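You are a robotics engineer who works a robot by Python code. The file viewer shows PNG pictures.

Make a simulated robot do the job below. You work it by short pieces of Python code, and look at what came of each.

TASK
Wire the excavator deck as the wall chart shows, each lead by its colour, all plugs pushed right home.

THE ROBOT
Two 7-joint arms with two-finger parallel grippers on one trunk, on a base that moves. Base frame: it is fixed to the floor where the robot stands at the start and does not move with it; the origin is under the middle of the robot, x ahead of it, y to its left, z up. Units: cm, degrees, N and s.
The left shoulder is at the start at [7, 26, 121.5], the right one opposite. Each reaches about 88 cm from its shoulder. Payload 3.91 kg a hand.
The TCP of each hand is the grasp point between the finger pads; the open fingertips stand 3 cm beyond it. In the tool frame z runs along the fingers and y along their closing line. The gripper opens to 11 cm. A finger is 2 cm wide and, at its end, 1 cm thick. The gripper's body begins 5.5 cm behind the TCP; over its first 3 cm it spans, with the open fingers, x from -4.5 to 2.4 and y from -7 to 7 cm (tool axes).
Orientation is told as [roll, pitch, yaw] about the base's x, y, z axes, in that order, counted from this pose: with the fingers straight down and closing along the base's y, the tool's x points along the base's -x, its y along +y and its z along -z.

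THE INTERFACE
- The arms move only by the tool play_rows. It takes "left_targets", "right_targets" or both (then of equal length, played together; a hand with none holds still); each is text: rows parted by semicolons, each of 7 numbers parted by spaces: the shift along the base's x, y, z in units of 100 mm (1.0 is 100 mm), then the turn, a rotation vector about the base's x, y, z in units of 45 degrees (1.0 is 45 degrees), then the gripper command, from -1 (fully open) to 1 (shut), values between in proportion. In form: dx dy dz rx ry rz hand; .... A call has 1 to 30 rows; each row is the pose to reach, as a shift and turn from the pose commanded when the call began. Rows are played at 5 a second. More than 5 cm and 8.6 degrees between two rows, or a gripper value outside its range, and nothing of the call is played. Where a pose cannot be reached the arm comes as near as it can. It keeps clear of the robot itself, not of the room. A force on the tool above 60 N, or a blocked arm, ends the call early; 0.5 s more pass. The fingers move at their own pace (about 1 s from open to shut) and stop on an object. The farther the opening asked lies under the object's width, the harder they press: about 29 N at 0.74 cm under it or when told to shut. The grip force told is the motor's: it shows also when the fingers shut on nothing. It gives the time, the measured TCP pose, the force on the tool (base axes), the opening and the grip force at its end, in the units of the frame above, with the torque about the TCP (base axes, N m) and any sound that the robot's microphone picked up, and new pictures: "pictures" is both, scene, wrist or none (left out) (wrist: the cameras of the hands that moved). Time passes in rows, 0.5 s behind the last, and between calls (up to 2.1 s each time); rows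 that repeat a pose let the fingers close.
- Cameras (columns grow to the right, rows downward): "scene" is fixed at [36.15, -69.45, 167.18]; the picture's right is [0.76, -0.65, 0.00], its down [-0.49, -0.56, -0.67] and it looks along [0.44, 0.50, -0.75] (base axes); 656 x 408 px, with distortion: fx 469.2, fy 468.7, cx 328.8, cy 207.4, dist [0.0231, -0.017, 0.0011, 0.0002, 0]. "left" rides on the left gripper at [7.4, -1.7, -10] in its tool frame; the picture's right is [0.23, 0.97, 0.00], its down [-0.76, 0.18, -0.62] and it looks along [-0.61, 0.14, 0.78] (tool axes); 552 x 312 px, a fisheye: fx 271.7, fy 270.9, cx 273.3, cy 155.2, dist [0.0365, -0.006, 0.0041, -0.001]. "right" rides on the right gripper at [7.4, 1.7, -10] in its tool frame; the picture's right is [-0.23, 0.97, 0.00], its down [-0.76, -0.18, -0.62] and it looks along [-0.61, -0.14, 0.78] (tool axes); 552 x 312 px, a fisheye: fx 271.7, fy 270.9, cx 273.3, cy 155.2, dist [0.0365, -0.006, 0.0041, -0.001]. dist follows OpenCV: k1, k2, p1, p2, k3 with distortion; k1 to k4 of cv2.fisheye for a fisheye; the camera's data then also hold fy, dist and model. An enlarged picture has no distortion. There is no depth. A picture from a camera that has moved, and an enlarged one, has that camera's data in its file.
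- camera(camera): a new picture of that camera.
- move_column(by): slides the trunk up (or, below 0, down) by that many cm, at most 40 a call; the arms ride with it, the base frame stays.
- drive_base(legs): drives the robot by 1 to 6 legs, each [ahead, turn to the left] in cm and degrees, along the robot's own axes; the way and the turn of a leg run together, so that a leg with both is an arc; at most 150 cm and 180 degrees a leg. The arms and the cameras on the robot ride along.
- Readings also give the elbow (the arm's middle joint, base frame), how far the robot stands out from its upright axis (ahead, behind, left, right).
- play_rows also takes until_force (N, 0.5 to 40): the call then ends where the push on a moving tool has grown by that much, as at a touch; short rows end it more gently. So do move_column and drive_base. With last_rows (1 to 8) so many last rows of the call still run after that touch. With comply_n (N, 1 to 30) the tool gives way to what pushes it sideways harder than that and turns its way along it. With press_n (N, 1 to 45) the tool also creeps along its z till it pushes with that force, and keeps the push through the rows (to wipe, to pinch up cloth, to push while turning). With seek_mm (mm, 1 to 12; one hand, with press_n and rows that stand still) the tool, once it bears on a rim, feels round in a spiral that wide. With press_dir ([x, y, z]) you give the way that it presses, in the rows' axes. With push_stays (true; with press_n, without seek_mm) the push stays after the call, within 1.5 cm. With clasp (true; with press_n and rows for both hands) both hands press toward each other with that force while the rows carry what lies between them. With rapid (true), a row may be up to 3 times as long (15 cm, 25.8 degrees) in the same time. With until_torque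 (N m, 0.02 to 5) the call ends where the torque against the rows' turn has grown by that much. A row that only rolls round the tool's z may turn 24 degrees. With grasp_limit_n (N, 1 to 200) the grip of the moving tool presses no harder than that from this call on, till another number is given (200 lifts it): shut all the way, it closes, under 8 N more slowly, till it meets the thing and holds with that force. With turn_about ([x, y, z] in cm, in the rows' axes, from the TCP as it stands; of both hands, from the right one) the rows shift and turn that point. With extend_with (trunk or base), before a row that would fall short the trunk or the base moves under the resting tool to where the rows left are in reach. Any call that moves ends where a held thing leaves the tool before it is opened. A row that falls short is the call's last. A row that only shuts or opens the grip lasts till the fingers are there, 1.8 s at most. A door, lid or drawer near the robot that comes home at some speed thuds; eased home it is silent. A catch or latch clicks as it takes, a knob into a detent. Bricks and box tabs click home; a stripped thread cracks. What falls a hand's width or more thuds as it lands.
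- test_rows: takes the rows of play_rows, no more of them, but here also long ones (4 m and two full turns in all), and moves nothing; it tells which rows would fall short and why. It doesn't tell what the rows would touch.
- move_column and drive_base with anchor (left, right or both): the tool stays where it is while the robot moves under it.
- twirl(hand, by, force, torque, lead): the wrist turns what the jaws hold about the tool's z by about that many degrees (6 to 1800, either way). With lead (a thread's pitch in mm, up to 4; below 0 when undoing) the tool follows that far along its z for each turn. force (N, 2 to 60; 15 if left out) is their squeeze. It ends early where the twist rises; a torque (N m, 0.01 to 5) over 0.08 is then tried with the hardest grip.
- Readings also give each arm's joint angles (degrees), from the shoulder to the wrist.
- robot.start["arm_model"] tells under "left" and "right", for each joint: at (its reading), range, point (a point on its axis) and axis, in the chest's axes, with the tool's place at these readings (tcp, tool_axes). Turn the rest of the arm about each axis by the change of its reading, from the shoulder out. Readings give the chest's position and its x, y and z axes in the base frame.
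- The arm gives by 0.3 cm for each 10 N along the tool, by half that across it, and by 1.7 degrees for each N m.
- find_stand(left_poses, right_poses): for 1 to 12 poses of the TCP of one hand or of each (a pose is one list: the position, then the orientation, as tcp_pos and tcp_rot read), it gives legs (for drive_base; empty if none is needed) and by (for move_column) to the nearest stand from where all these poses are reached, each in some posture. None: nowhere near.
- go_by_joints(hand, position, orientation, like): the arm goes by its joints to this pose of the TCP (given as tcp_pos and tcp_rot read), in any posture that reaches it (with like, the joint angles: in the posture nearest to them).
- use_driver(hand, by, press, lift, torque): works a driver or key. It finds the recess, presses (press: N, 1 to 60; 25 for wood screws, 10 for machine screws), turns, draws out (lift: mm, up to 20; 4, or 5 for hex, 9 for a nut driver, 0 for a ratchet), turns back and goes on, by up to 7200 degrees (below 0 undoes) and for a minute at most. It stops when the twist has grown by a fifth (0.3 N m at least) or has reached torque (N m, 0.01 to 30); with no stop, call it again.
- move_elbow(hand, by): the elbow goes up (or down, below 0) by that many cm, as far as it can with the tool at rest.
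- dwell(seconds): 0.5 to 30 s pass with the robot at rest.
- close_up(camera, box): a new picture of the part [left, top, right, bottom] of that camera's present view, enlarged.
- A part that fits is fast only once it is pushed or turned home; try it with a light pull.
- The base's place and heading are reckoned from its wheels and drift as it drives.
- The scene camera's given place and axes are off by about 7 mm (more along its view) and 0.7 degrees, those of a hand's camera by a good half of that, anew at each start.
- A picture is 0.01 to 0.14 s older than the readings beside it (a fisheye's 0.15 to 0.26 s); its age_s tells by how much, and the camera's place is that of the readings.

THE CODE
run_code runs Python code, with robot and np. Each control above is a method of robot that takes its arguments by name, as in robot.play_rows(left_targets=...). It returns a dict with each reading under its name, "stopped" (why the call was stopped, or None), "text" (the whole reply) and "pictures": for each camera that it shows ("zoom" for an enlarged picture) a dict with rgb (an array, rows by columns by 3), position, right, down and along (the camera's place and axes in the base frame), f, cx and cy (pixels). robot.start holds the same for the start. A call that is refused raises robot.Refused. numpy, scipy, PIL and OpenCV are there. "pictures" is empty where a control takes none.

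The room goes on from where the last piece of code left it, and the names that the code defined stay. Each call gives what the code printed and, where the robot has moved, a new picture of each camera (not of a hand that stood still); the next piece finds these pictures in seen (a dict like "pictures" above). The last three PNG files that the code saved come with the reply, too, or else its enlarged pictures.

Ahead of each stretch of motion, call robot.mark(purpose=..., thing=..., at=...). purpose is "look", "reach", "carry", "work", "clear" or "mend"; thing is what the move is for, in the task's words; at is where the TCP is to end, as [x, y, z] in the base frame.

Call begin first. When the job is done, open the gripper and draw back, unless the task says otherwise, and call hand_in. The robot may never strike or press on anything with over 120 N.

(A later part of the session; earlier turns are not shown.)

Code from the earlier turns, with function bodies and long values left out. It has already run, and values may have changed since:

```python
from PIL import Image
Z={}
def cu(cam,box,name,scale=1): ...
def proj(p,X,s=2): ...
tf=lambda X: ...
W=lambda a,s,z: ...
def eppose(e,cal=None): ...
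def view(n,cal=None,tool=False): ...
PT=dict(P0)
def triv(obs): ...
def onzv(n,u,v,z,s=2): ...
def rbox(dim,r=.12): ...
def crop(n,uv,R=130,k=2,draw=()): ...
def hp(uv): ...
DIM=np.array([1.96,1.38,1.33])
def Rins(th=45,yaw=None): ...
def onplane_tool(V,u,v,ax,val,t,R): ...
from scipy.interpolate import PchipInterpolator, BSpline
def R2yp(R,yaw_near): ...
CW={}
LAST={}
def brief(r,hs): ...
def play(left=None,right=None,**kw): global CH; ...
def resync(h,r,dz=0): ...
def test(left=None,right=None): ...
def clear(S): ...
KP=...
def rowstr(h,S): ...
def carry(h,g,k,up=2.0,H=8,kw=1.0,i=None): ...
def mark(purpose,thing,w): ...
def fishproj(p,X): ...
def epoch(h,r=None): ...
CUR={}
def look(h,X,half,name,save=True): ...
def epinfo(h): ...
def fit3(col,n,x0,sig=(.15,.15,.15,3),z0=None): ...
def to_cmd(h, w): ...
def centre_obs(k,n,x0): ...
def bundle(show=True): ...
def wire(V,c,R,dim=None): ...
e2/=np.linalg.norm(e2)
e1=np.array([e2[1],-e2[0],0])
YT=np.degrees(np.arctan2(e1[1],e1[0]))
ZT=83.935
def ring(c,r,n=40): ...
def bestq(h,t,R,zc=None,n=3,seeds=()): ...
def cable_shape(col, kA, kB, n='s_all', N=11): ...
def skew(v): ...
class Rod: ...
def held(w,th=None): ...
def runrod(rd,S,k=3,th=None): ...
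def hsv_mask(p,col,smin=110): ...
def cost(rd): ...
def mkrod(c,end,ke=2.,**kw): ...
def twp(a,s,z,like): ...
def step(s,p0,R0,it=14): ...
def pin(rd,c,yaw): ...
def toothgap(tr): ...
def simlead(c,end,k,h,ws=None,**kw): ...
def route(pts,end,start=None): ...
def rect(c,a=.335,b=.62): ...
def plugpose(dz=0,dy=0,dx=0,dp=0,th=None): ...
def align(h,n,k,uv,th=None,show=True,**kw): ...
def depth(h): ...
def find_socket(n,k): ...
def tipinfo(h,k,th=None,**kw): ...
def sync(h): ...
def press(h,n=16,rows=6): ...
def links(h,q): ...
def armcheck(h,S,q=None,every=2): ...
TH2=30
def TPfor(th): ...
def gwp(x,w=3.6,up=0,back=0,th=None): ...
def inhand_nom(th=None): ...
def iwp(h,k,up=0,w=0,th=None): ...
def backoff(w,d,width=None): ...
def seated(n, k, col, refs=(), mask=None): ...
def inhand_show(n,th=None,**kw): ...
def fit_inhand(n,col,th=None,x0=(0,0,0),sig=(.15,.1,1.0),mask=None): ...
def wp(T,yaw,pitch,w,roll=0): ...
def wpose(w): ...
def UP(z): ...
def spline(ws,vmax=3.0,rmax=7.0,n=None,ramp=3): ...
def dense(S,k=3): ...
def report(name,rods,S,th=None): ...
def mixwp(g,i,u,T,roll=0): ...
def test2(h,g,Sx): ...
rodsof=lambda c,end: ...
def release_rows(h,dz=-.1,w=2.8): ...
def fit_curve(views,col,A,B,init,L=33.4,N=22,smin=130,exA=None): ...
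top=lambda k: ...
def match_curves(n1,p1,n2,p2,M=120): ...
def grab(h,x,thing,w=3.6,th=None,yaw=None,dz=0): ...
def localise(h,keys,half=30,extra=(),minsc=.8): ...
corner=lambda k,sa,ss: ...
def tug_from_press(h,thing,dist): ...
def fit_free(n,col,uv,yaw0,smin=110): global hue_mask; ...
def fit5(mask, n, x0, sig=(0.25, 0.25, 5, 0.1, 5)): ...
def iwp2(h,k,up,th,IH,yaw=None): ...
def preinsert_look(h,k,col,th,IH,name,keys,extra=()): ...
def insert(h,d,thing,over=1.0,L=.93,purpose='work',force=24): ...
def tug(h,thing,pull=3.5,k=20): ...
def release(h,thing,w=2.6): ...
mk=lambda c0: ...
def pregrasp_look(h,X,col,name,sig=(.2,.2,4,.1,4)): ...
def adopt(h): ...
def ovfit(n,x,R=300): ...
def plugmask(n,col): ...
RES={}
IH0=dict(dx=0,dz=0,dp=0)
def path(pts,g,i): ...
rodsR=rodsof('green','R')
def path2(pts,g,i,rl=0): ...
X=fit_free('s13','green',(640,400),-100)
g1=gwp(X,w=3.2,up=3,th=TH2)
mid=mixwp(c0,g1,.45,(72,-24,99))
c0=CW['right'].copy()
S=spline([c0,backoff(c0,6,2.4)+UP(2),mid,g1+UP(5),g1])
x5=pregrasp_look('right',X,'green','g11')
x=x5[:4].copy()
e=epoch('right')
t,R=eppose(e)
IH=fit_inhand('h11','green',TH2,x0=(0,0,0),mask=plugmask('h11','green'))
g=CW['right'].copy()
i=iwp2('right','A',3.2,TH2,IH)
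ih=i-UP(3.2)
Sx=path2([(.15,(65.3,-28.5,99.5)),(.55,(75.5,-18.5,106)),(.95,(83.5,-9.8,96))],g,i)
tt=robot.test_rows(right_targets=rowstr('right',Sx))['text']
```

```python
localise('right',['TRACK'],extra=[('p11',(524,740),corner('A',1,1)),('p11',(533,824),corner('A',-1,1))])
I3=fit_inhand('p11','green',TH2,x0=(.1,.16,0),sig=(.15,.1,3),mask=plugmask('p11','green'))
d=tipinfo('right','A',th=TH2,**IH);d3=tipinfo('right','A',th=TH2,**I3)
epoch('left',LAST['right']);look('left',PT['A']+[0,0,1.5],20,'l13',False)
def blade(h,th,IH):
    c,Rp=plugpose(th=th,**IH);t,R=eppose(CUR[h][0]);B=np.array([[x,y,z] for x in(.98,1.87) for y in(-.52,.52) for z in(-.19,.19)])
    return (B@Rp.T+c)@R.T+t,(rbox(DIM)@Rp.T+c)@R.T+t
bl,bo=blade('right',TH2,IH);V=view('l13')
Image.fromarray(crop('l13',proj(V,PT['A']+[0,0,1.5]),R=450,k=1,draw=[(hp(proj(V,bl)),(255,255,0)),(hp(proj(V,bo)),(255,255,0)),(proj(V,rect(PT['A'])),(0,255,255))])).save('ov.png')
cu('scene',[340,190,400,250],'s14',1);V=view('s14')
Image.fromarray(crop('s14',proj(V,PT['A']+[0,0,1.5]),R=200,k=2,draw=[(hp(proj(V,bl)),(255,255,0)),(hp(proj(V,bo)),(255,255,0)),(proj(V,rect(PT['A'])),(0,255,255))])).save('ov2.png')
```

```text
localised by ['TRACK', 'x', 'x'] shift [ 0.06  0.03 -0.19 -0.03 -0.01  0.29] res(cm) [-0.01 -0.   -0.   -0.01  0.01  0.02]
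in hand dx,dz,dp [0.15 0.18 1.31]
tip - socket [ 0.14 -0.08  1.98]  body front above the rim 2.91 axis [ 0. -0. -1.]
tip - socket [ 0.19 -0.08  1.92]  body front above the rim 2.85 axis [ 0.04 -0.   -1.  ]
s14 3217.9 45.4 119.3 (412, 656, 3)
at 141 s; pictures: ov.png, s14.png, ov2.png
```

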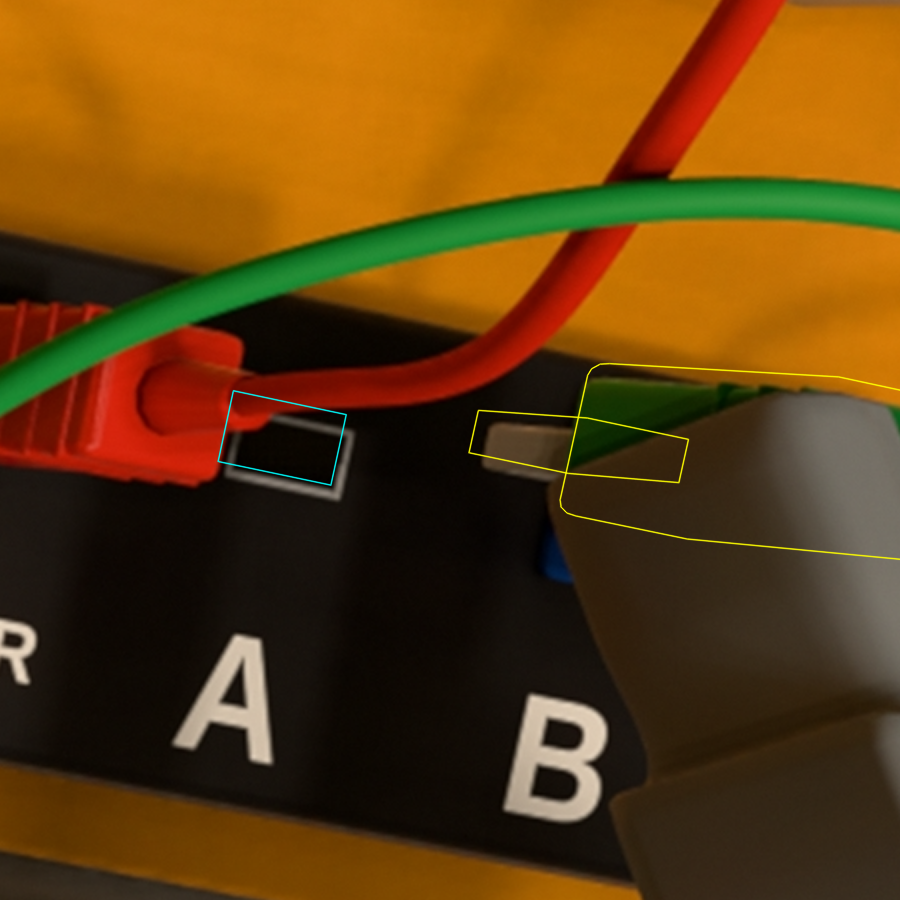

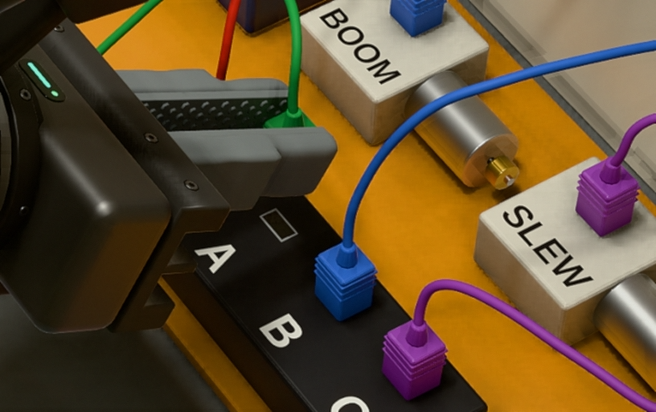

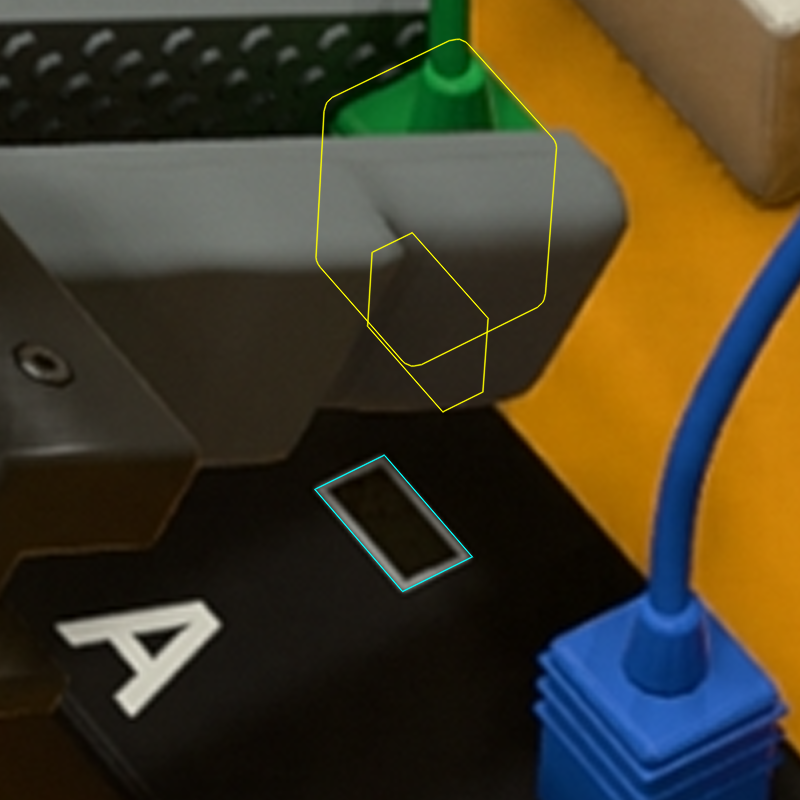

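```python
r=insert('right',np.array([.16,-.1,1.97]),'green lead, plug into A',over=.8,force=22)
e=epoch('right');localise('right',['TRACK']);t,R=eppose(e);look('right',t+3*R[:,2]-[0,0,.5],55,'q11')
d=tipinfo('right','A',th=TH2,**IH)
```

```text
t 144.8 stopped: stopped in row 18 (right hand): the force on the tool changed by as much as was asked; the commanded pose now lies on the row's line, as far along as the tool got chest [27.98, -8.11, 121.04]
right T [ 84.58 -24.42  88.37] Ttab [87.54 -9.34 88.37] err [-0.13  0.16  0.98] rot err [-0.22 -1.12 -0.27] F [-3.9, 1.3, 5.7] M [0.01, 0.03, 0.03] w 1.3 28.9 q [  94.  -14. -133.  103.  -81.  -61.   40.] elb [ 71. -21. 122.]
  > left_mean force: [0.04, 0.02, 0.13]
  > right_mean force: [-4.02, -0.93, 21.78]
  > right joints allow a turn about the tool's z of: [130.0, -220.0]
  > heard: snap
  > stopped in row 18 (right hand): the force on the tool changed by as much as was asked; the commanded pose now lies on the row's line, as far along as the tool got
from home (a,s,z): [-0.05  0.13 -0.05]
localised by ['TRACK'] shift [-0. -0.  0. -0. -0. -0.] res(cm) [ 0. -0.]
tip - socket [-0.13  0.08 -0.74]  body front above the rim 0.19 axis [ 0.02 -0.   -1.  ]
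at 145 s; pictures: scene, right, q11.png
```

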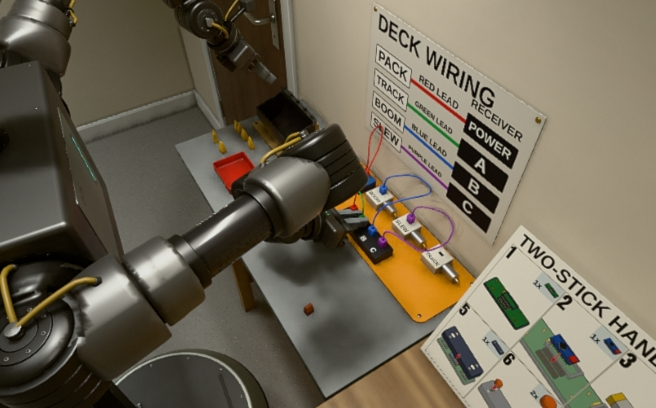

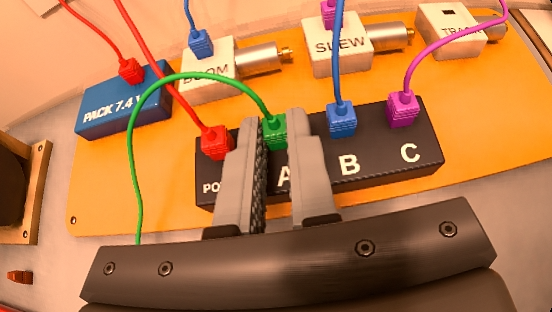

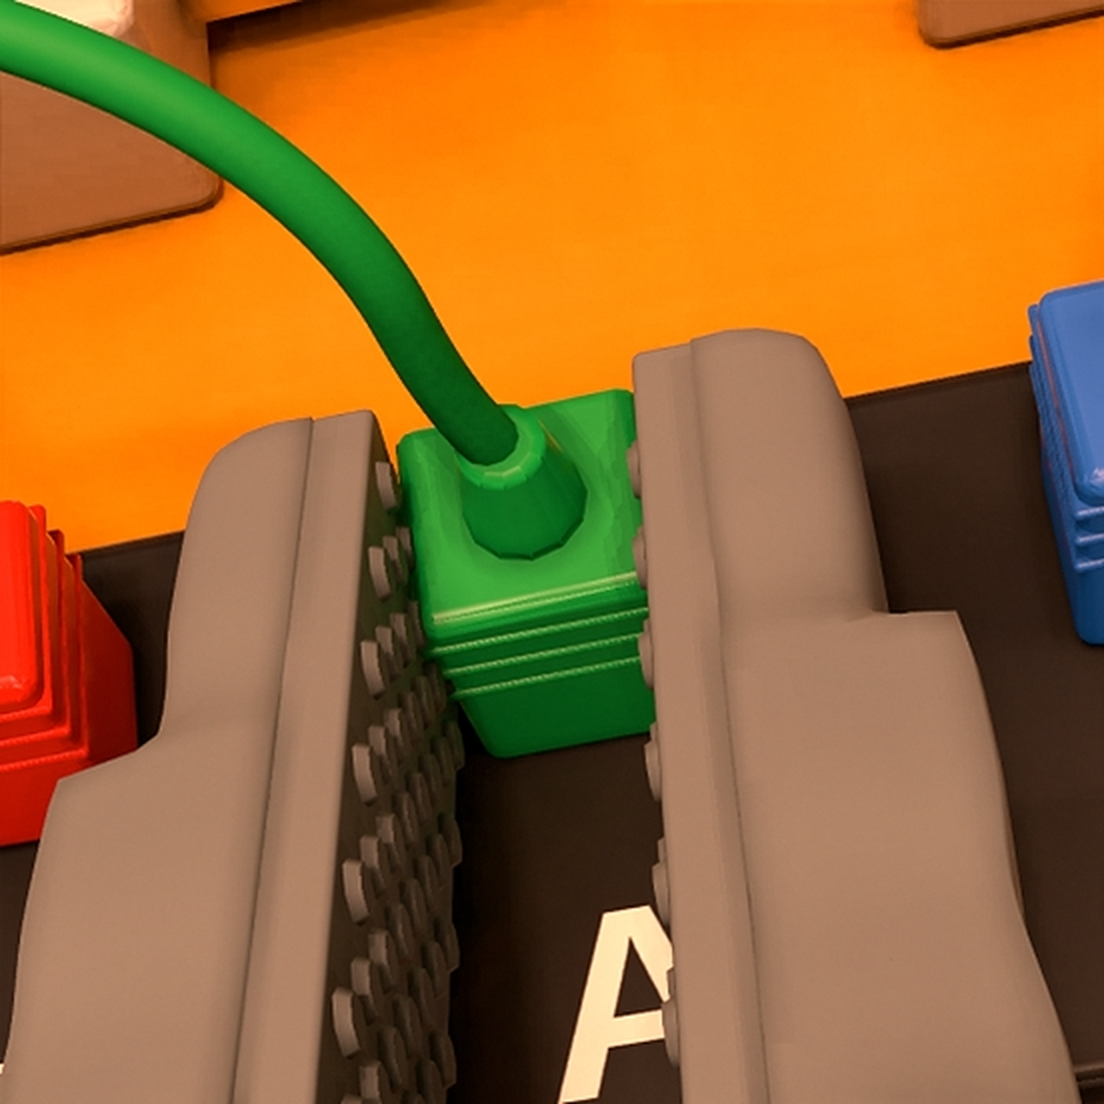

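```python
look('right',PT['B']+[0,0,1],100,'q11w',False)
V=view('q11w');Rp=np.array([-np.array([0,0,1.]),e2,e1]).T;B=rbox(DIM)@Rp.T
dr=[(hp(proj(V,B+PT[k]+[0,0,DIM[0]/2])),(255,255,0)) for k in('A','B','C')]
Image.fromarray(crop('q11w',proj(V,PT['B']+[0,0,1]),R=500,k=1,draw=dr)).save('ov.png')
for k,c in(('B','blue'),('C','purple')):seated('q11w',k,c,mask=plugmask('q11w',c))
print(LAST['right']['text'])
```

```text
B gap [-0.14]
C gap [-0.1]
t: 144.8
left_tcp_pos: [86.48, 12.2, 107.45]
left_tcp_rot: [0.3, 36.2, 170.1]
left_ft_force: [0.0, -0.1, -0.5]
left_mean force: [0.04, 0.02, 0.13]
left_moment: [-0.04, 0.0, -0.02]
left_width: 4.0
left_grip_force: 0.0
left_joint angles: [130.0, 51.6, -125.4, 132.2, -66.2, -19.6, -9.8]
left_elbow: [68.74, 36.8, 135.75]
right_tcp_pos: [81.98, -23.95, 89.78]
right_tcp_rot: [0.3, 61.9, 170.1]
right_ft_force: [-3.9, 1.3, 5.7]
right_mean force: [-4.02, -0.93, 21.78]
right_moment: [0.01, 0.03, 0.03]
right_width: 1.3
right_grip_force: 28.9
right_joint angles: [94.2, -14.0, -133.2, 102.7, -80.8, -60.7, 40.2]
right_elbow: [66.15, -33.41, 121.66]
right joints allow a turn about the tool's z of: [130.0, -220.0]
trunk travel left (down, up): [-72.0, 22.0]
robot x, y, heading: [28.05, -8.4, -14.9]
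stands out: [59.4, 28.4, 61.9, 32.9]
chest position: [27.98, -8.11, 121.04]
chest axes: [[0.967, -0.2549, 0.0014], [0.2549, 0.967, 0.0001], [-0.0014, 0.0003, 1.0]]
heard: snap
stopped in row 18 (right hand): the force on the tool changed by as much as was asked; the commanded pose now lies on the row's line, as far along as the tool got
at 145 s; pictures: ov.png
```

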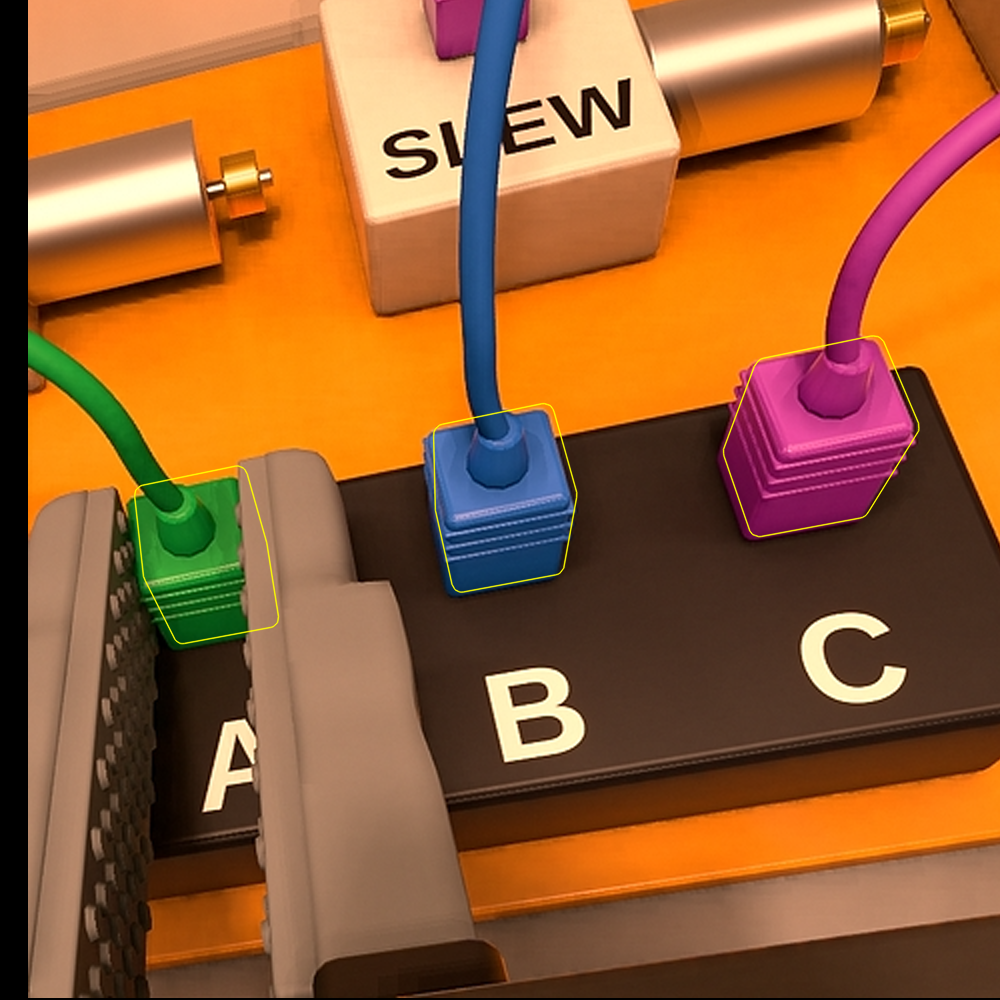

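```python
c=robot.camera(camera='right');print(c['text'][:400])
if 'right_ft_force' not in c:
    r=robot.dwell(seconds=.5);print(r['right_ft_force'],r['right_mean force'],r['right_tcp_pos'],r['right_tcp_rot'])
```

```text
taken
[-5.3, -0.4, 5.9] [-5.19, -0.1, 6.35] [81.98, -23.95, 89.78] [0.3, 61.9, 170.1]
at 145 s; pictures: scene
```

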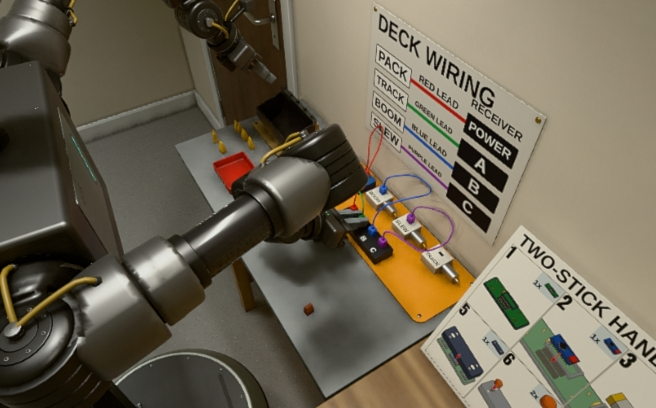

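```python
r=tug('right','green plug in A',pull=3.5,k=22)
cu('scene',[200,150,340,290],'s15',2)
epoch('left',LAST['right']);look('left',W(72,0,85),75,'l15')
```

```text
t 146.4 stopped: None chest [28.17, -8.12, 120.86]
right T [ 84.6  -24.42  88.38] Ttab [87.56 -9.33 88.38] err [-0.11  0.16 -0.17] rot err [-0.09 -0.34 -0.27] F [-3.3, 0.7, -5.9] M [0.05, 0.32, 0.01] w 1.3 28.8 q [  95.  -14. -133.  103.  -80.  -60.   40.] elb [ 71. -22. 122.]
  > left_mean force: [-0.02, -0.19, 0.09]
  > right_mean force: [-3.47, 0.41, -5.64]
  > right joints allow a turn about the tool's z of: [130.0, -220.0]
from home (a,s,z): [-0.03  0.14 -0.04]
s15 1378.3 500.3 168.8 (412, 656, 3)
at 146 s; pictures: scene, s15.png, l15.png
```

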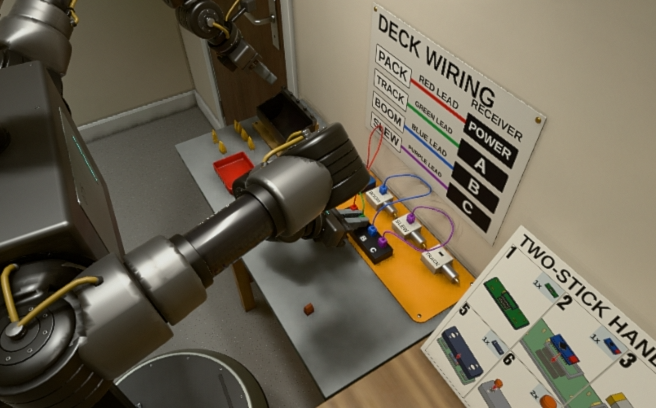

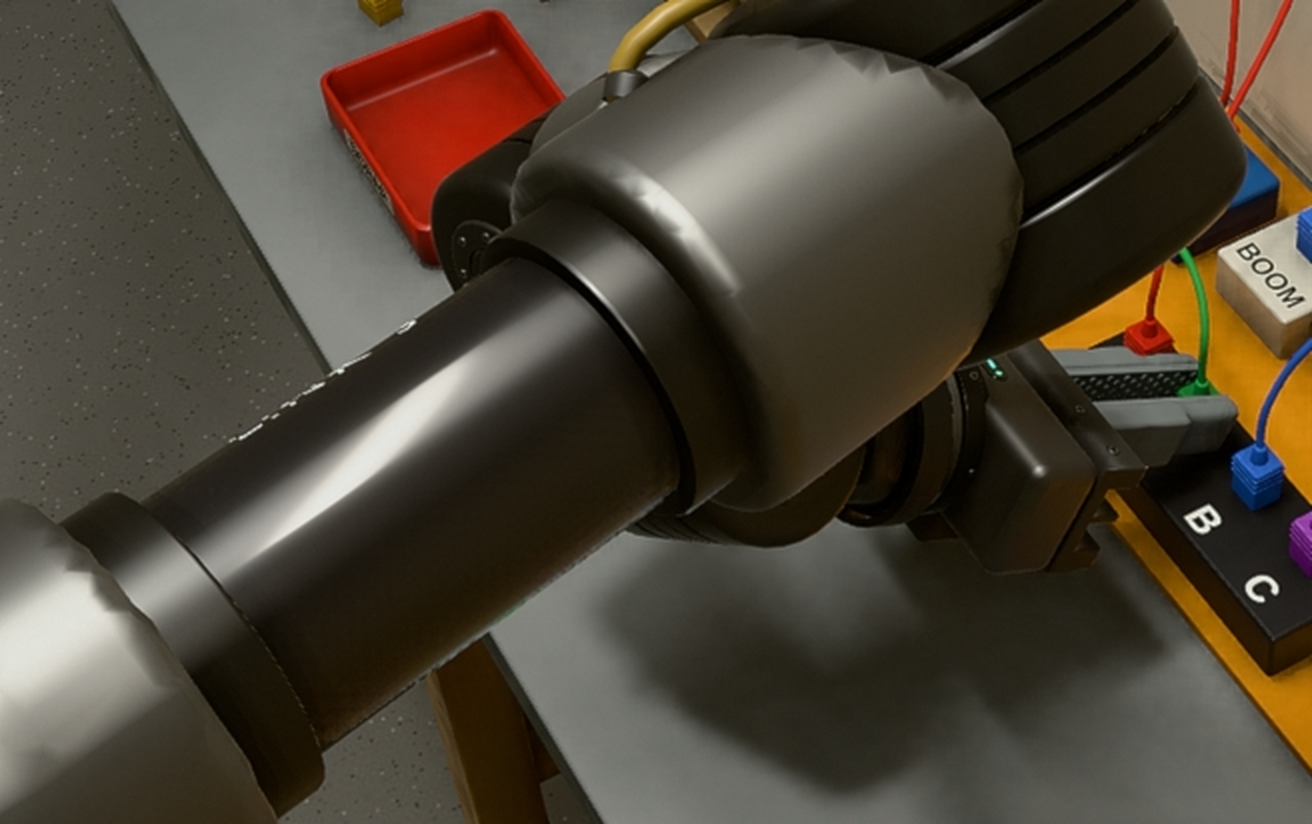

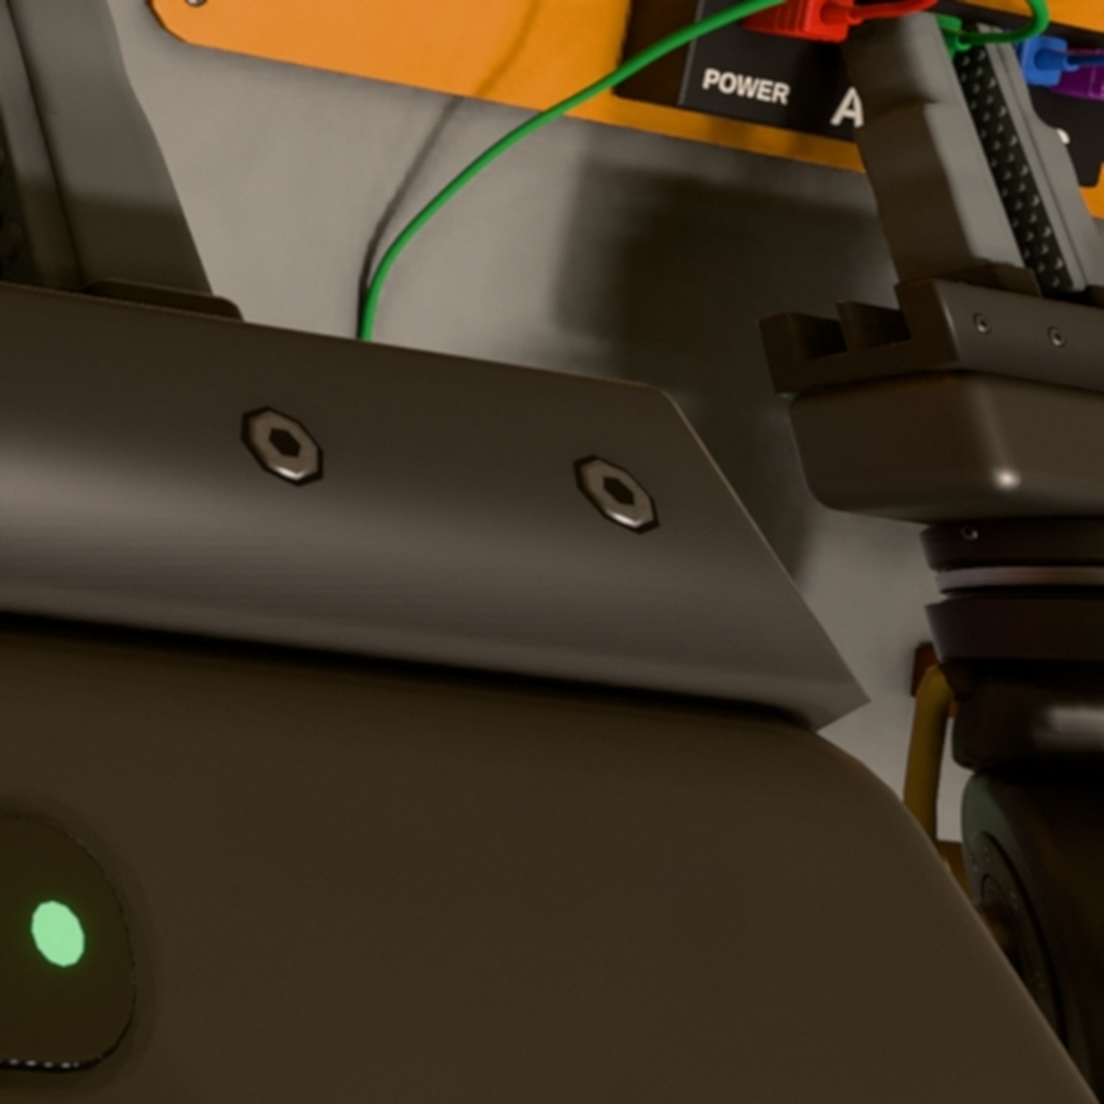

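```python
Z['sc']=robot.camera(camera='scene')['pictures']['scene']
for uv in((251,235),(257,233),(263,231)):print(uv,tf(onzv('sc',*uv,ZT+.66)))
for uv in((366,340),(372,290),(385,260)):print(uv,tf(onzv('l15',*uv,ZT+.3)))
print(tf(onzv('s15',510,612,ZT+.66)))
print([k for k in seen], LAST['right'].get('pictures',{}).keys())
cu('scene',[235,215,285,260],'s16',2)
```

```text
(251, 235) [53.84 59.14 84.59]
(257, 233) [54.69 59.14 84.59]
(263, 231) [55.53 59.14 84.59]
(366, 340) [75.34  2.34 84.23]
(372, 290) [76.89  2.48 84.23]
(385, 260) [77.87  2.25 84.23]
[62.59 -1.79 84.59]
['scene', 'right', 'left'] dict_keys([])
s16 4286.8 956.1 -69.2 (412, 656, 3)
at 146 s; pictures: s16.png
```

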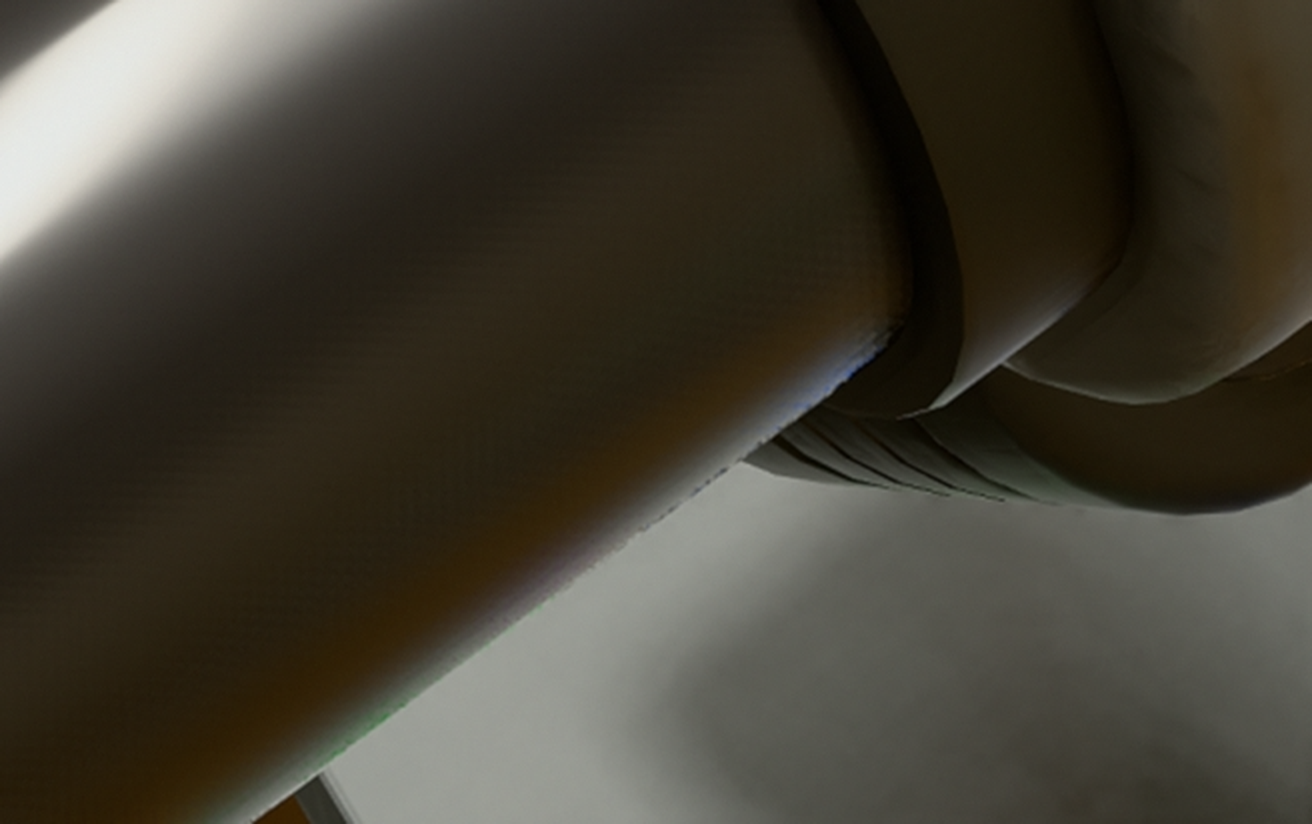

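```python
for uv in((251,235),(257,233),(263,231)):print(uv,tf(onzv('sc',uv[0]*2,uv[1]*2,ZT+.66)))
Xe=np.r_[W(64.3,-0.3,0)[:2],190+YT]
c0=CW['right'].copy();c0[5]=2.2
g1=gwp(Xe,w=3.6,up=5,th=TH2)
mid=mixwp(c0,g1,.4,(72,-6,98));mid[5]=3.6
S=spline([c0,backoff(c0,6,2.2)+UP(2),mid,g1+UP(4),g1]);print(len(S));test(right=S);q=armcheck('right',S)
test(right=np.vstack([S[2::3],g1-UP(5)]))
```

```text
(251, 235) [65.84  2.34 84.59]
(257, 233) [67.21  2.14 84.59]
(263, 231) [68.59  1.95 84.59]
18
every row is in reach
  T [87.1 -9.5 89.1] [170.  61.   2.   0.] hand a<87.6 s -16.5..-2.5 z>88.2 arm a<78.6 z>92.6 [  95.  -13. -132.  105.  -82.  -60.   41.] 0.0
  T [84.3 -9.2 91.4] [171.  58.   2.   0.] hand a<84.8 s -16.3..-2.3 z>90.5 arm a<77.3 z>95.6 [ 103.  -19. -134.  113.  -84.  -52.   53.] 0.0
  T [79.4 -8.1 94.3] [172.  47.   3.   0.] hand a<80.1 s -15.4..-1.3 z>93.5 arm a<76.3 z>101.0 [ 111.  -16. -125.  123.  -78.  -39.   47.] 0.0
  T [75.6 -6.8 95.5] [173.  33.   3.   0.] hand a<76.6 s -14.3..0.1 z>94.9 arm a<76.2 z>104.8 [ 114.  -10. -115.  124.  -71.  -23.   35.] 0.0
  T [72.6 -5.4 95.8] [175.  19.   3.   0.] hand a<77.5 s -12.9..1.5 z>95.4 arm a<76.3 z>106.8 [ 114.   -6. -110.  120.  -67.   -7.   25.] 0.0
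  T [70.1 -4.  95.5] [176.   6.   3.   0.] hand a<78.8 s -11.3..3.2 z>95.4 arm a<76.7 z>107.4 [ 113.   -6. -108.  113.  -65.    8.   17.] 0.0
  T [67.7 -2.6 94.7] [178.  -8.   4.   0.] hand a<79.8 s -9.6..4.9 z>94.5 arm a<77.2 z>106.5 [ 110.   -8. -108.  103.  -64.   23.    9.] 0.0
  T [65.6 -1.1 93. ] [179. -22.   4.   0.] hand a<80.3 s -7.9..6.9 z>92.6 arm a<79.2 z>103.8 [ 106.  -12. -111.   92.  -65.   36.    1.] 0.0
  T [64.5 -0.3 90.3] [180. -30.   4.   0.] hand a<80.5 s -6.8..8.0 z>89.8 arm a<80.7 z>100.1 [ 102.  -16. -116.   84.  -65.   43.   -5.] 0.0
  T [64.4 -0.3 89.6] [180. -30.   4.   0.] hand a<80.5 s -6.8..8.1 z>89.1 arm a<80.8 z>99.4 [ 101.  -17. -116.   83.  -65.   43.   -5.] 0.0
every row is in reach
at 146 s; pictures: scene
```

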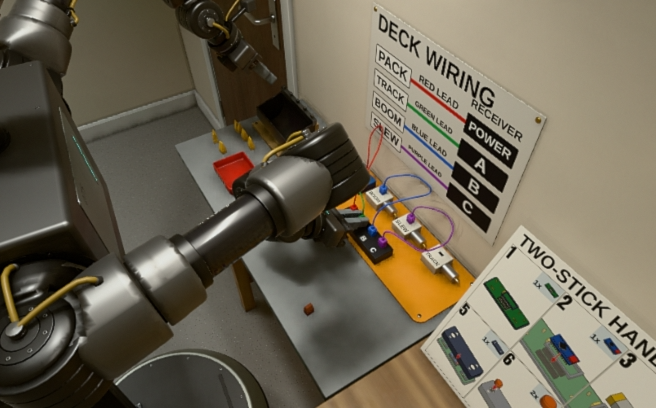

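```python
epoch('right');look('right',W(85,-1,88),95,'r15');look('left',W(83,-1,88),75,'l16')
```

```text
at 146 s; pictures: r15.png, l16.png
```

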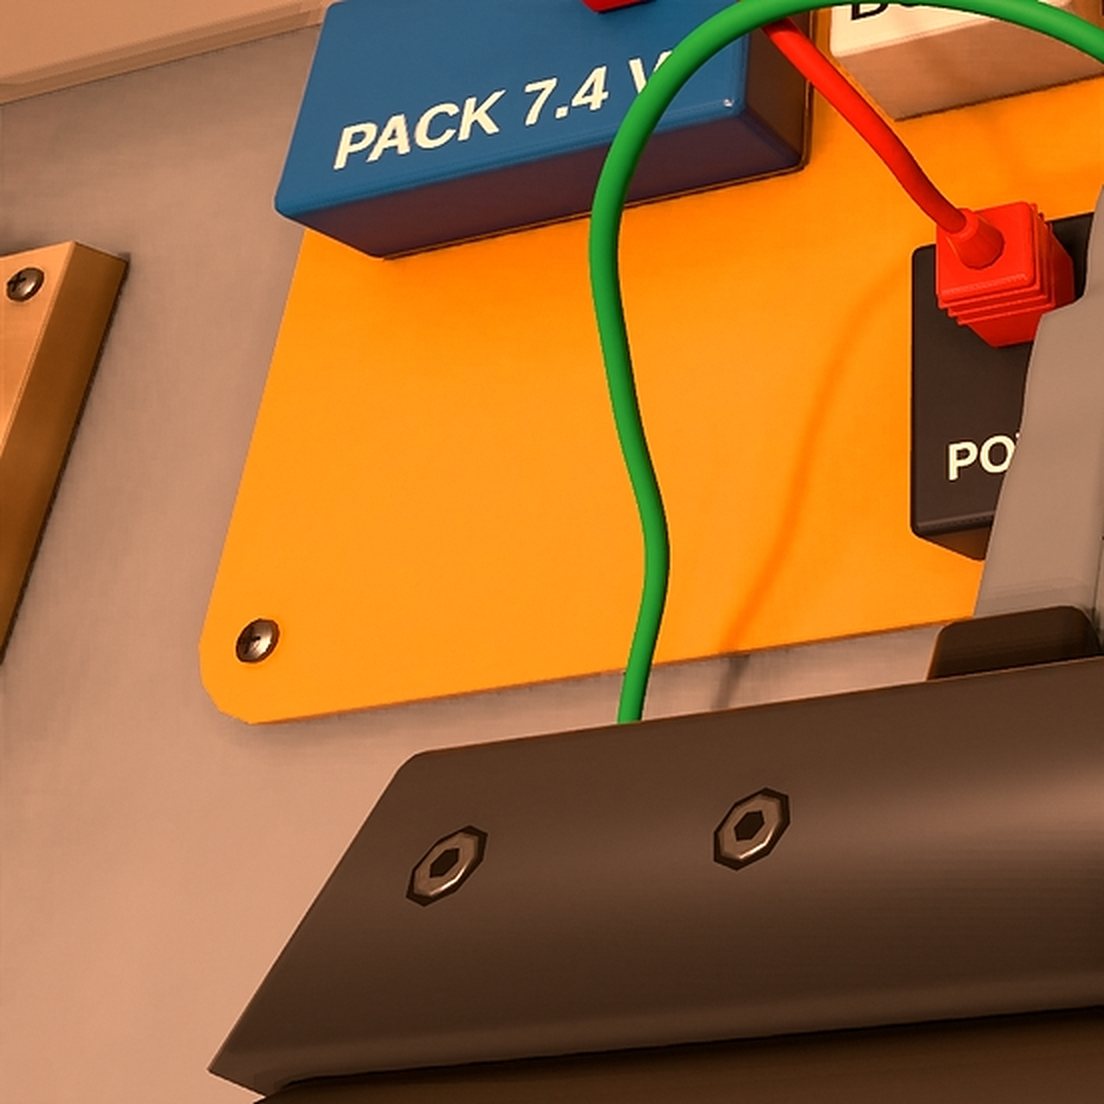

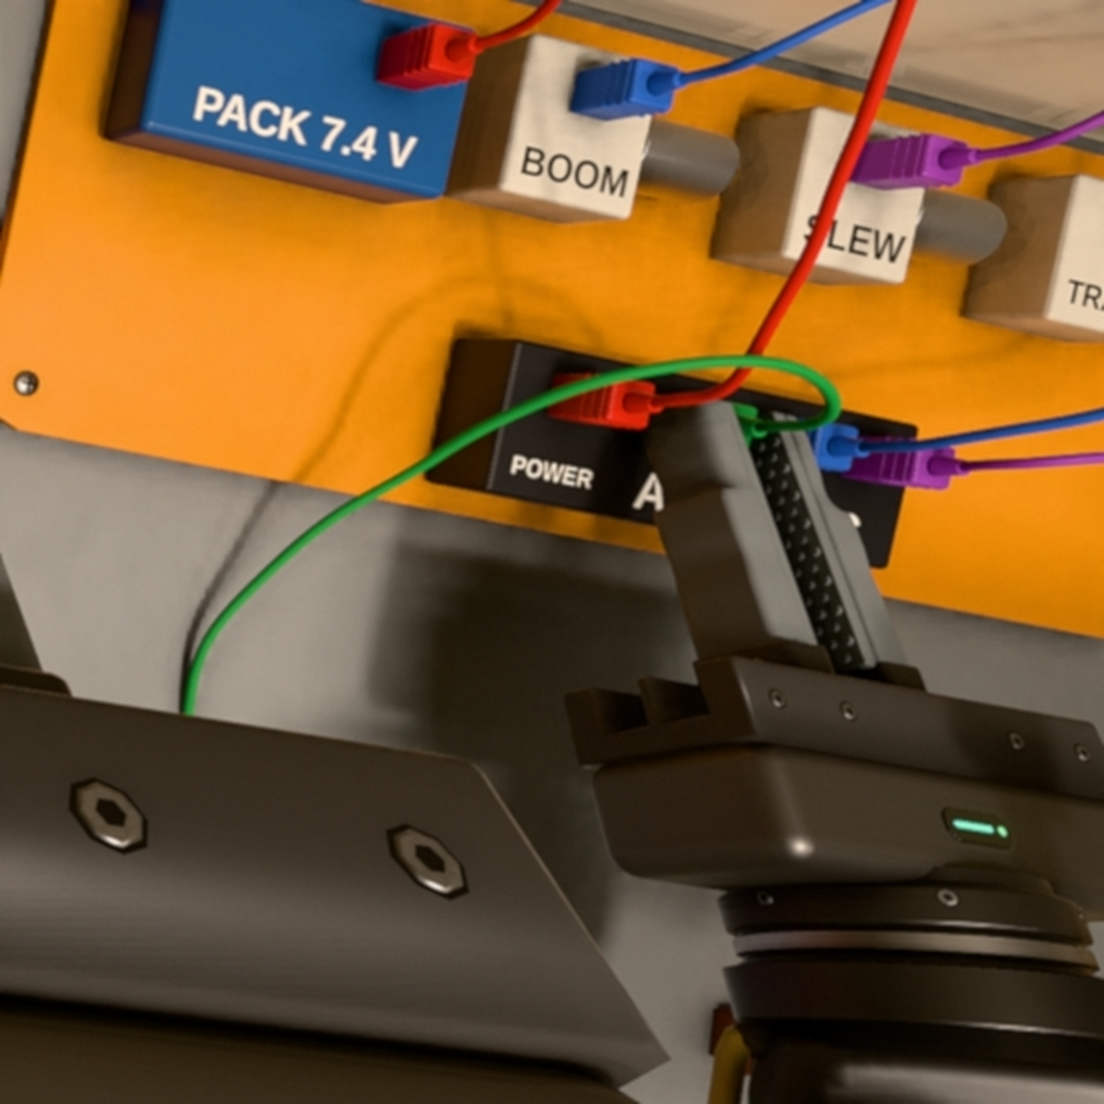

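```python
pr=[(630,720),(645,650),(657,560),(645,480),(618,380),(603,250),(622,160),(670,75),(740,15)]
pl=np.array([(190,712),(197,660),(215,625),(270,570),(330,520),(400,478),(470,435),(560,393),(650,370),(740,361),(800,372),(832,400)],float)
c_=np.r_[0,np.cumsum(np.linalg.norm(np.diff(pl,axis=0),axis=1))];PL=PchipInterpolator(c_,pl)(np.linspace(0,c_[-1],200))
for q_ in pr:
    best=min((triv([('r15',*q_),('l16',*p)]) for p in PL),key=lambda o:np.sum(o[1]));print(tf(best[0]).round(1),best[1].round(2))
TH3=40
Xe=np.r_[W(66.6,2.4,0)[:2],181+YT]
g=gwp(Xe,w=3.6,th=TH3);t,R=wpose(g);print(np.array([tf(p) for p in KP@R.T+t]).round(1))
i=iwp2('right','TRACK',0,TH3,IH0);t,R=wpose(i);print(np.array([tf(p) for p in KP@R.T+t]).round(1))
```

```text
[82.2  0.8 86.4] [0.01 0.01]
[83.1  0.2 87. ] [0.02 0.02]
[84.1 -0.4 87.7] [0.02 0.02]
[85.1 -0.7 88.6] [0.01 0.01]
[86.1 -1.1 89.7] [0.02 0.02]
[87.2 -1.8 91.1] [0.01 0.01]
[87.8 -2.7 91.9] [0. 0.]
[88.3 -3.8 92.6] [0.01 0.01]
[88.5 -4.9 93. ] [0.01 0.01]
[[70.1  9.5 92.8]
 [72.7  9.5 95.8]
 [70.4 -4.5 92.8]
 [73.  -4.5 95.8]
 [73.8  9.5 89.7]
 [76.4  9.6 92.8]
 [74.1 -4.5 89.7]
 [76.6 -4.4 92.8]
 [68.8  4.1 94.4]
 [70.9  4.2 96.8]
 [68.9  0.7 94.4]
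 [70.9  0.8 96.8]
 [65.8  4.9 85.4]
 [65.9 -0.1 85.4]
 [67.4  4.9 84.1]
 [67.4 -0.1 84.1]
 [83.1  6.2 89.1]
 [81.9  6.2 88.5]
 [80.5  6.1 88.9]
 [79.9  6.1 90.1]
 [80.3  6.1 91.5]
 [81.5  6.2 92.1]
 [82.9  6.2 91.7]
 [83.5  6.2 90.5]
 [83.2 -0.8 89.1]
 [82.  -0.8 88.5]
 [80.7 -0.9 88.9]
 [80.  -0.9 90.1]
 [80.4 -0.9 91.5]
 [81.7 -0.8 92.1]
 [83.  -0.8 91.7]
 [83.6 -0.8 90.5]]
axis [-0.  0. -1.] finger corner above the rim at home 0.25
[[ 88.3 -17.9  91.6]
 [ 85.3 -17.9  94.2]
 [ 88.3 -31.9  91.6]
 [ 85.3 -31.9  94.2]
 [ 91.4 -17.9  95.3]
 [ 88.4 -17.9  97.9]
 [ 91.4 -31.9  95.3]
 [ 88.4 -31.9  97.9]
 [ 86.8 -23.2  90.2]
 [ 84.3 -23.2  92.2]
 [ 86.8 -26.6  90.2]
 [ 84.3 -26.6  92.2]
 [ 95.8 -22.4  87.2]
 [ 95.8 -27.4  87.2]
 [ 97.  -22.4  88.7]
 [ 97.  -27.4  88.7]
 [ 92.  -21.4 104.5]
 [ 92.6 -21.4 103.3]
 [ 92.2 -21.4 101.9]
 [ 91.  -21.4 101.3]
 [ 89.7 -21.4 101.7]
 [ 89.  -21.4 102.9]
 [ 89.4 -21.4 104.3]
 [ 90.7 -21.4 104.9]
 [ 92.  -28.4 104.5]
 [ 92.6 -28.4 103.3]
 [ 92.2 -28.4 101.9]
 [ 91.  -28.4 101.3]
 [ 89.7 -28.4 101.7]
 [ 89.  -28.4 102.9]
 [ 89.4 -28.4 104.3]
 [ 90.7 -28.4 104.9]]
at 146 s; pictures: none, as the robot has not moved
```

```python
r=release('right','green plug in A',w=2.2)
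c0=CW['right'].copy()
g1=gwp(Xe,w=3.6,up=4,th=TH3)
mid=mixwp(c0,g1,.4,(73,-5,98));mid[5]=3.6
S=spline([c0,backoff(c0,6,2.2)+UP(2),mid,g1+UP(4),g1])
tt=robot.test_rows(right_targets=rowstr('right',np.vstack([S,g1-UP(4)])))['text'];print(len(S),tt);assert 'every row' in tt
mark('reach','green lead, free plug',g1);r=play(right=S)
epoch('right');look('right',np.r_[Xe[:2],85.2],55,'g12')
```

```text
t 147.3 stopped: None chest [28.16, -8.1, 120.87]
right T [ 84.75 -24.57  88.42] Ttab [87.73 -9.46 88.42] err [ 0.12 -0.01  0.17] rot err [-0.07 -1.05 -0.41] F [0.6, -0.9, 0.4] M [-0.01, -0.03, 0.01] w 2.21 0.1 q [  94.  -14. -133.  103.  -81.  -61.   40.] elb [ 71. -21. 121.]
  > right joints allow a turn about the tool's z of: [130.0, -220.0]
20 right hand would fall short: row 21 (row 21: joint 2 at its end (1 is at the shoulder); short by 1.9 cm and 0.0 degrees; the last pose is in reach with the trunk moved by -5.0 cm; with extend_with the robot looks for a place from which the rows are in reach)
Traceback (most recent call last):
  File "code127", line 6, in <module>
    tt=robot.test_rows(right_targets=rowstr('right',np.vstack([S,g1-UP(4)])))['text'];print(len(S),tt);assert 'every row' in tt
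                                                                                                              ^^^^^^^^^^^^^^^^^
AssertionError
at 147 s; pictures: scene, right
```

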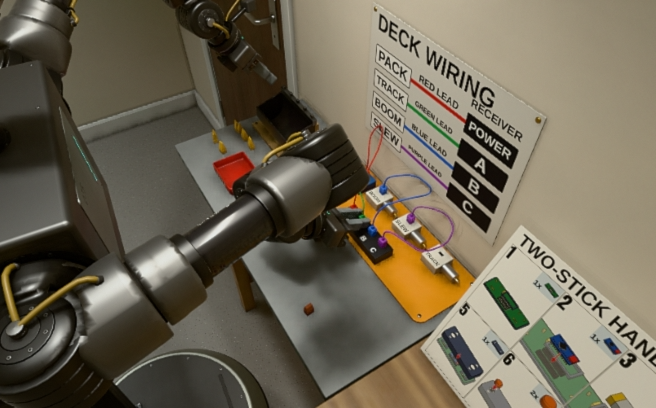

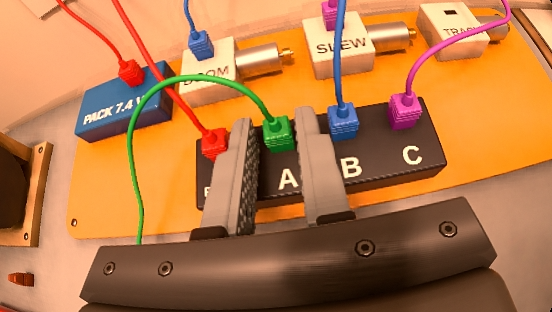

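```python
print([ (j['range']) for j in robot.start['arm_model']['right']['joints']] if 'joints' in robot.start['arm_model']['right'] else robot.start['arm_model']['right'])
def tryit(th,a,s,yaw):
    X=np.r_[W(a,s,0)[:2],yaw+YT];g1=gwp(X,w=3.6,up=4,th=th);mid=mixwp(c0,g1,.4,(73,-5,98));mid[5]=3.6
    S=spline([c0,backoff(c0,6,2.2)+UP(2),mid,g1+UP(4),g1]);S=np.vstack([S]+[g1-UP(u) for u in(1,2,3,4,4.3)])
    print(th,a,s,yaw,robot.test_rows(right_targets=rowstr('right',S))['text'][:170])
for th in(40,36,33,30):
    for a,s,yaw in((66.6,2.4,181),(66,3.2,175),(66.5,2,190)):tryit(th,a,s,yaw)
```

```text
{'at': [124.02, 46.65, -110.95, 117.44, -83.65, 22.3, 157.79], 'range': [[-66.0, 170.0], [-23.0, 147.0], [-147.0, 147.0], [2.0, 144.0], [-84.0, 84.0], [-115.0, 115.0], [-172.0, 172.0]], 'point': [[6.98, -18.76, 0.01], [6.98, -26.0, 0.01], [13.44, -34.25, 4.37], [30.87, -51.52, 14.81], [43.15, -31.63, 13.6], [45.88, -32.74, 6.43], [45.88, -32.75, 0.93]], 'axis': [[0.0, -1.0, 0.0002], [0.5596, -0.0001, -0.8287], [0.5689, -0.7271, 0.3843], [-0.3072, 0.2456, 0.9194], [0.8565, -0.3498, 0.3796], [0.3783, 0.9257, -0.0006], [-0.0001, -0.0006, -1.0]], 'slides': [False, False, False, False, False, False, False], 'tcp': [45.88, -32.75, -12.57], 'tool_axes': [[-1.0, 0.0004, 0.0001], [0.0004, 1.0, -0.0006], [-0.0001, -0.0006, -1.0]], 'ax': array([[ 0.  , -1.  ,  0.  ],
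       [ 0.56, -0.  , -0.83],
       [ 0.57, -0.73,  0.38],
       [-0.31,  0.25,  0.92],
       [ 0.86, -0.35,  0.38],
       [ 0.38,  0.93, -0.  ],
       [-0.  , -0.  , -1.  ]]), 'pt': array([[  6.98, -18.76,   0.01],
       [  6.98, -26.  ,   0.01],
       [ 13.44, -34.25,   4.37],
       [ 30.87, -51.52,  14.81],
       [ 43.15, -31.63,  13.6 ],
       [ 45.88, -32.74,   6.43],
       [ 45.88, -32.75,   0.93]]), 'Rt': array([[-1.,  0., -0.],
       [ 0.,  1., -0.],
       [ 0., -0., -1.]]), 'rg': array([[ -66.,  170.],
       [ -23.,  147.],
       [-147.,  147.],
       [   2.,  144.],
       [ -84.,   84.],
       [-115.,  115.],
       [-172.,  172.]])}
40 66.6 2.4 181 right hand would fall short: row 23, 24, 25 (row 23: joint 2 at its end (1 is at the shoulder); short by 0.7 cm and 0.0 degrees; the last pose is in reach with the trunk 
40 66 3.2 175 every row is in reach
40 66.5 2 190 right hand would fall short: row 18, 19, 20, 21, 22, 23, 24, 25 (row 18: joint 2 at its end (1 is at the shoulder); short by 0.7 cm and 2.0 degrees; the last pose is in r
36 66.6 2.4 181 every row is in reach
36 66 3.2 175 every row is in reach
36 66.5 2 190 right hand would fall short: row 18, 19, 20, 21, 22, 23, 24 (row 18: joint 2, 5 at its end (1 is at the shoulder); short by 0.8 cm and 1.0 degrees; the last pose is in re
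33 66.6 2.4 181 every row is in reach
33 66 3.2 175 every row is in reach
33 66.5 2 190 right hand would fall short: row 24 (row 24: joint 2, 5 at its end (1 is at the shoulder); short by 0.4 cm and 0.0 degrees; the last pose is in reach with the trunk moved
30 66.6 2.4 181 every row is in reach
30 66 3.2 175 every row is in reach
30 66.5 2 190 every row is in reach
at 147 s; pictures: scene
```

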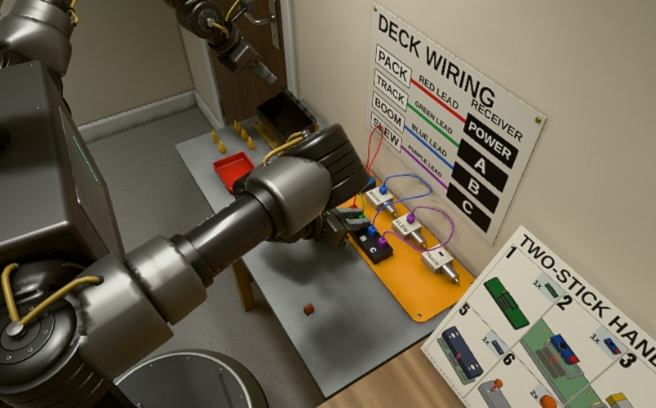

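```python
TH3=37
Xe=np.r_[W(66.5,2.5,0)[:2],178+YT]
g1=gwp(Xe,w=3.6,up=4,th=TH3)
mid=mixwp(c0,g1,.4,(73,-5,98));mid[5]=3.6
S=spline([c0,backoff(c0,6,2.2)+UP(2),mid,g1+UP(4),g1])
tt=robot.test_rows(right_targets=rowstr('right',np.vstack([S]+[g1-UP(u) for u in(1,2,3,4,4.3)])))['text'];print(len(S),tt);assert 'every row' in tt
mark('reach','green lead, free plug',g1);r=play(right=S)
epoch('right');look('right',np.r_[Xe[:2],85.2],55,'g12')
```

```text
19 every row is in reach
t 151.5 stopped: None chest [28.13, -8.12, 120.82]
right T [66.09 -9.01 88.83] Ttab [66.65  2.62 88.83] err [0.1  0.11 0.15] rot err [-0.47 -1.03  0.09] F [0.2, 0.0, -0.3] M [-0.01, 0.0, 0.0] w 3.57 0.0 q [  97.  -20. -120.   69.  -64.   53.   -3.] elb [ 70. -17. 124.]
  > right joints allow a turn about the tool's z of: [180.0, -200.0]
at 152 s; pictures: scene, right, g12.png
```

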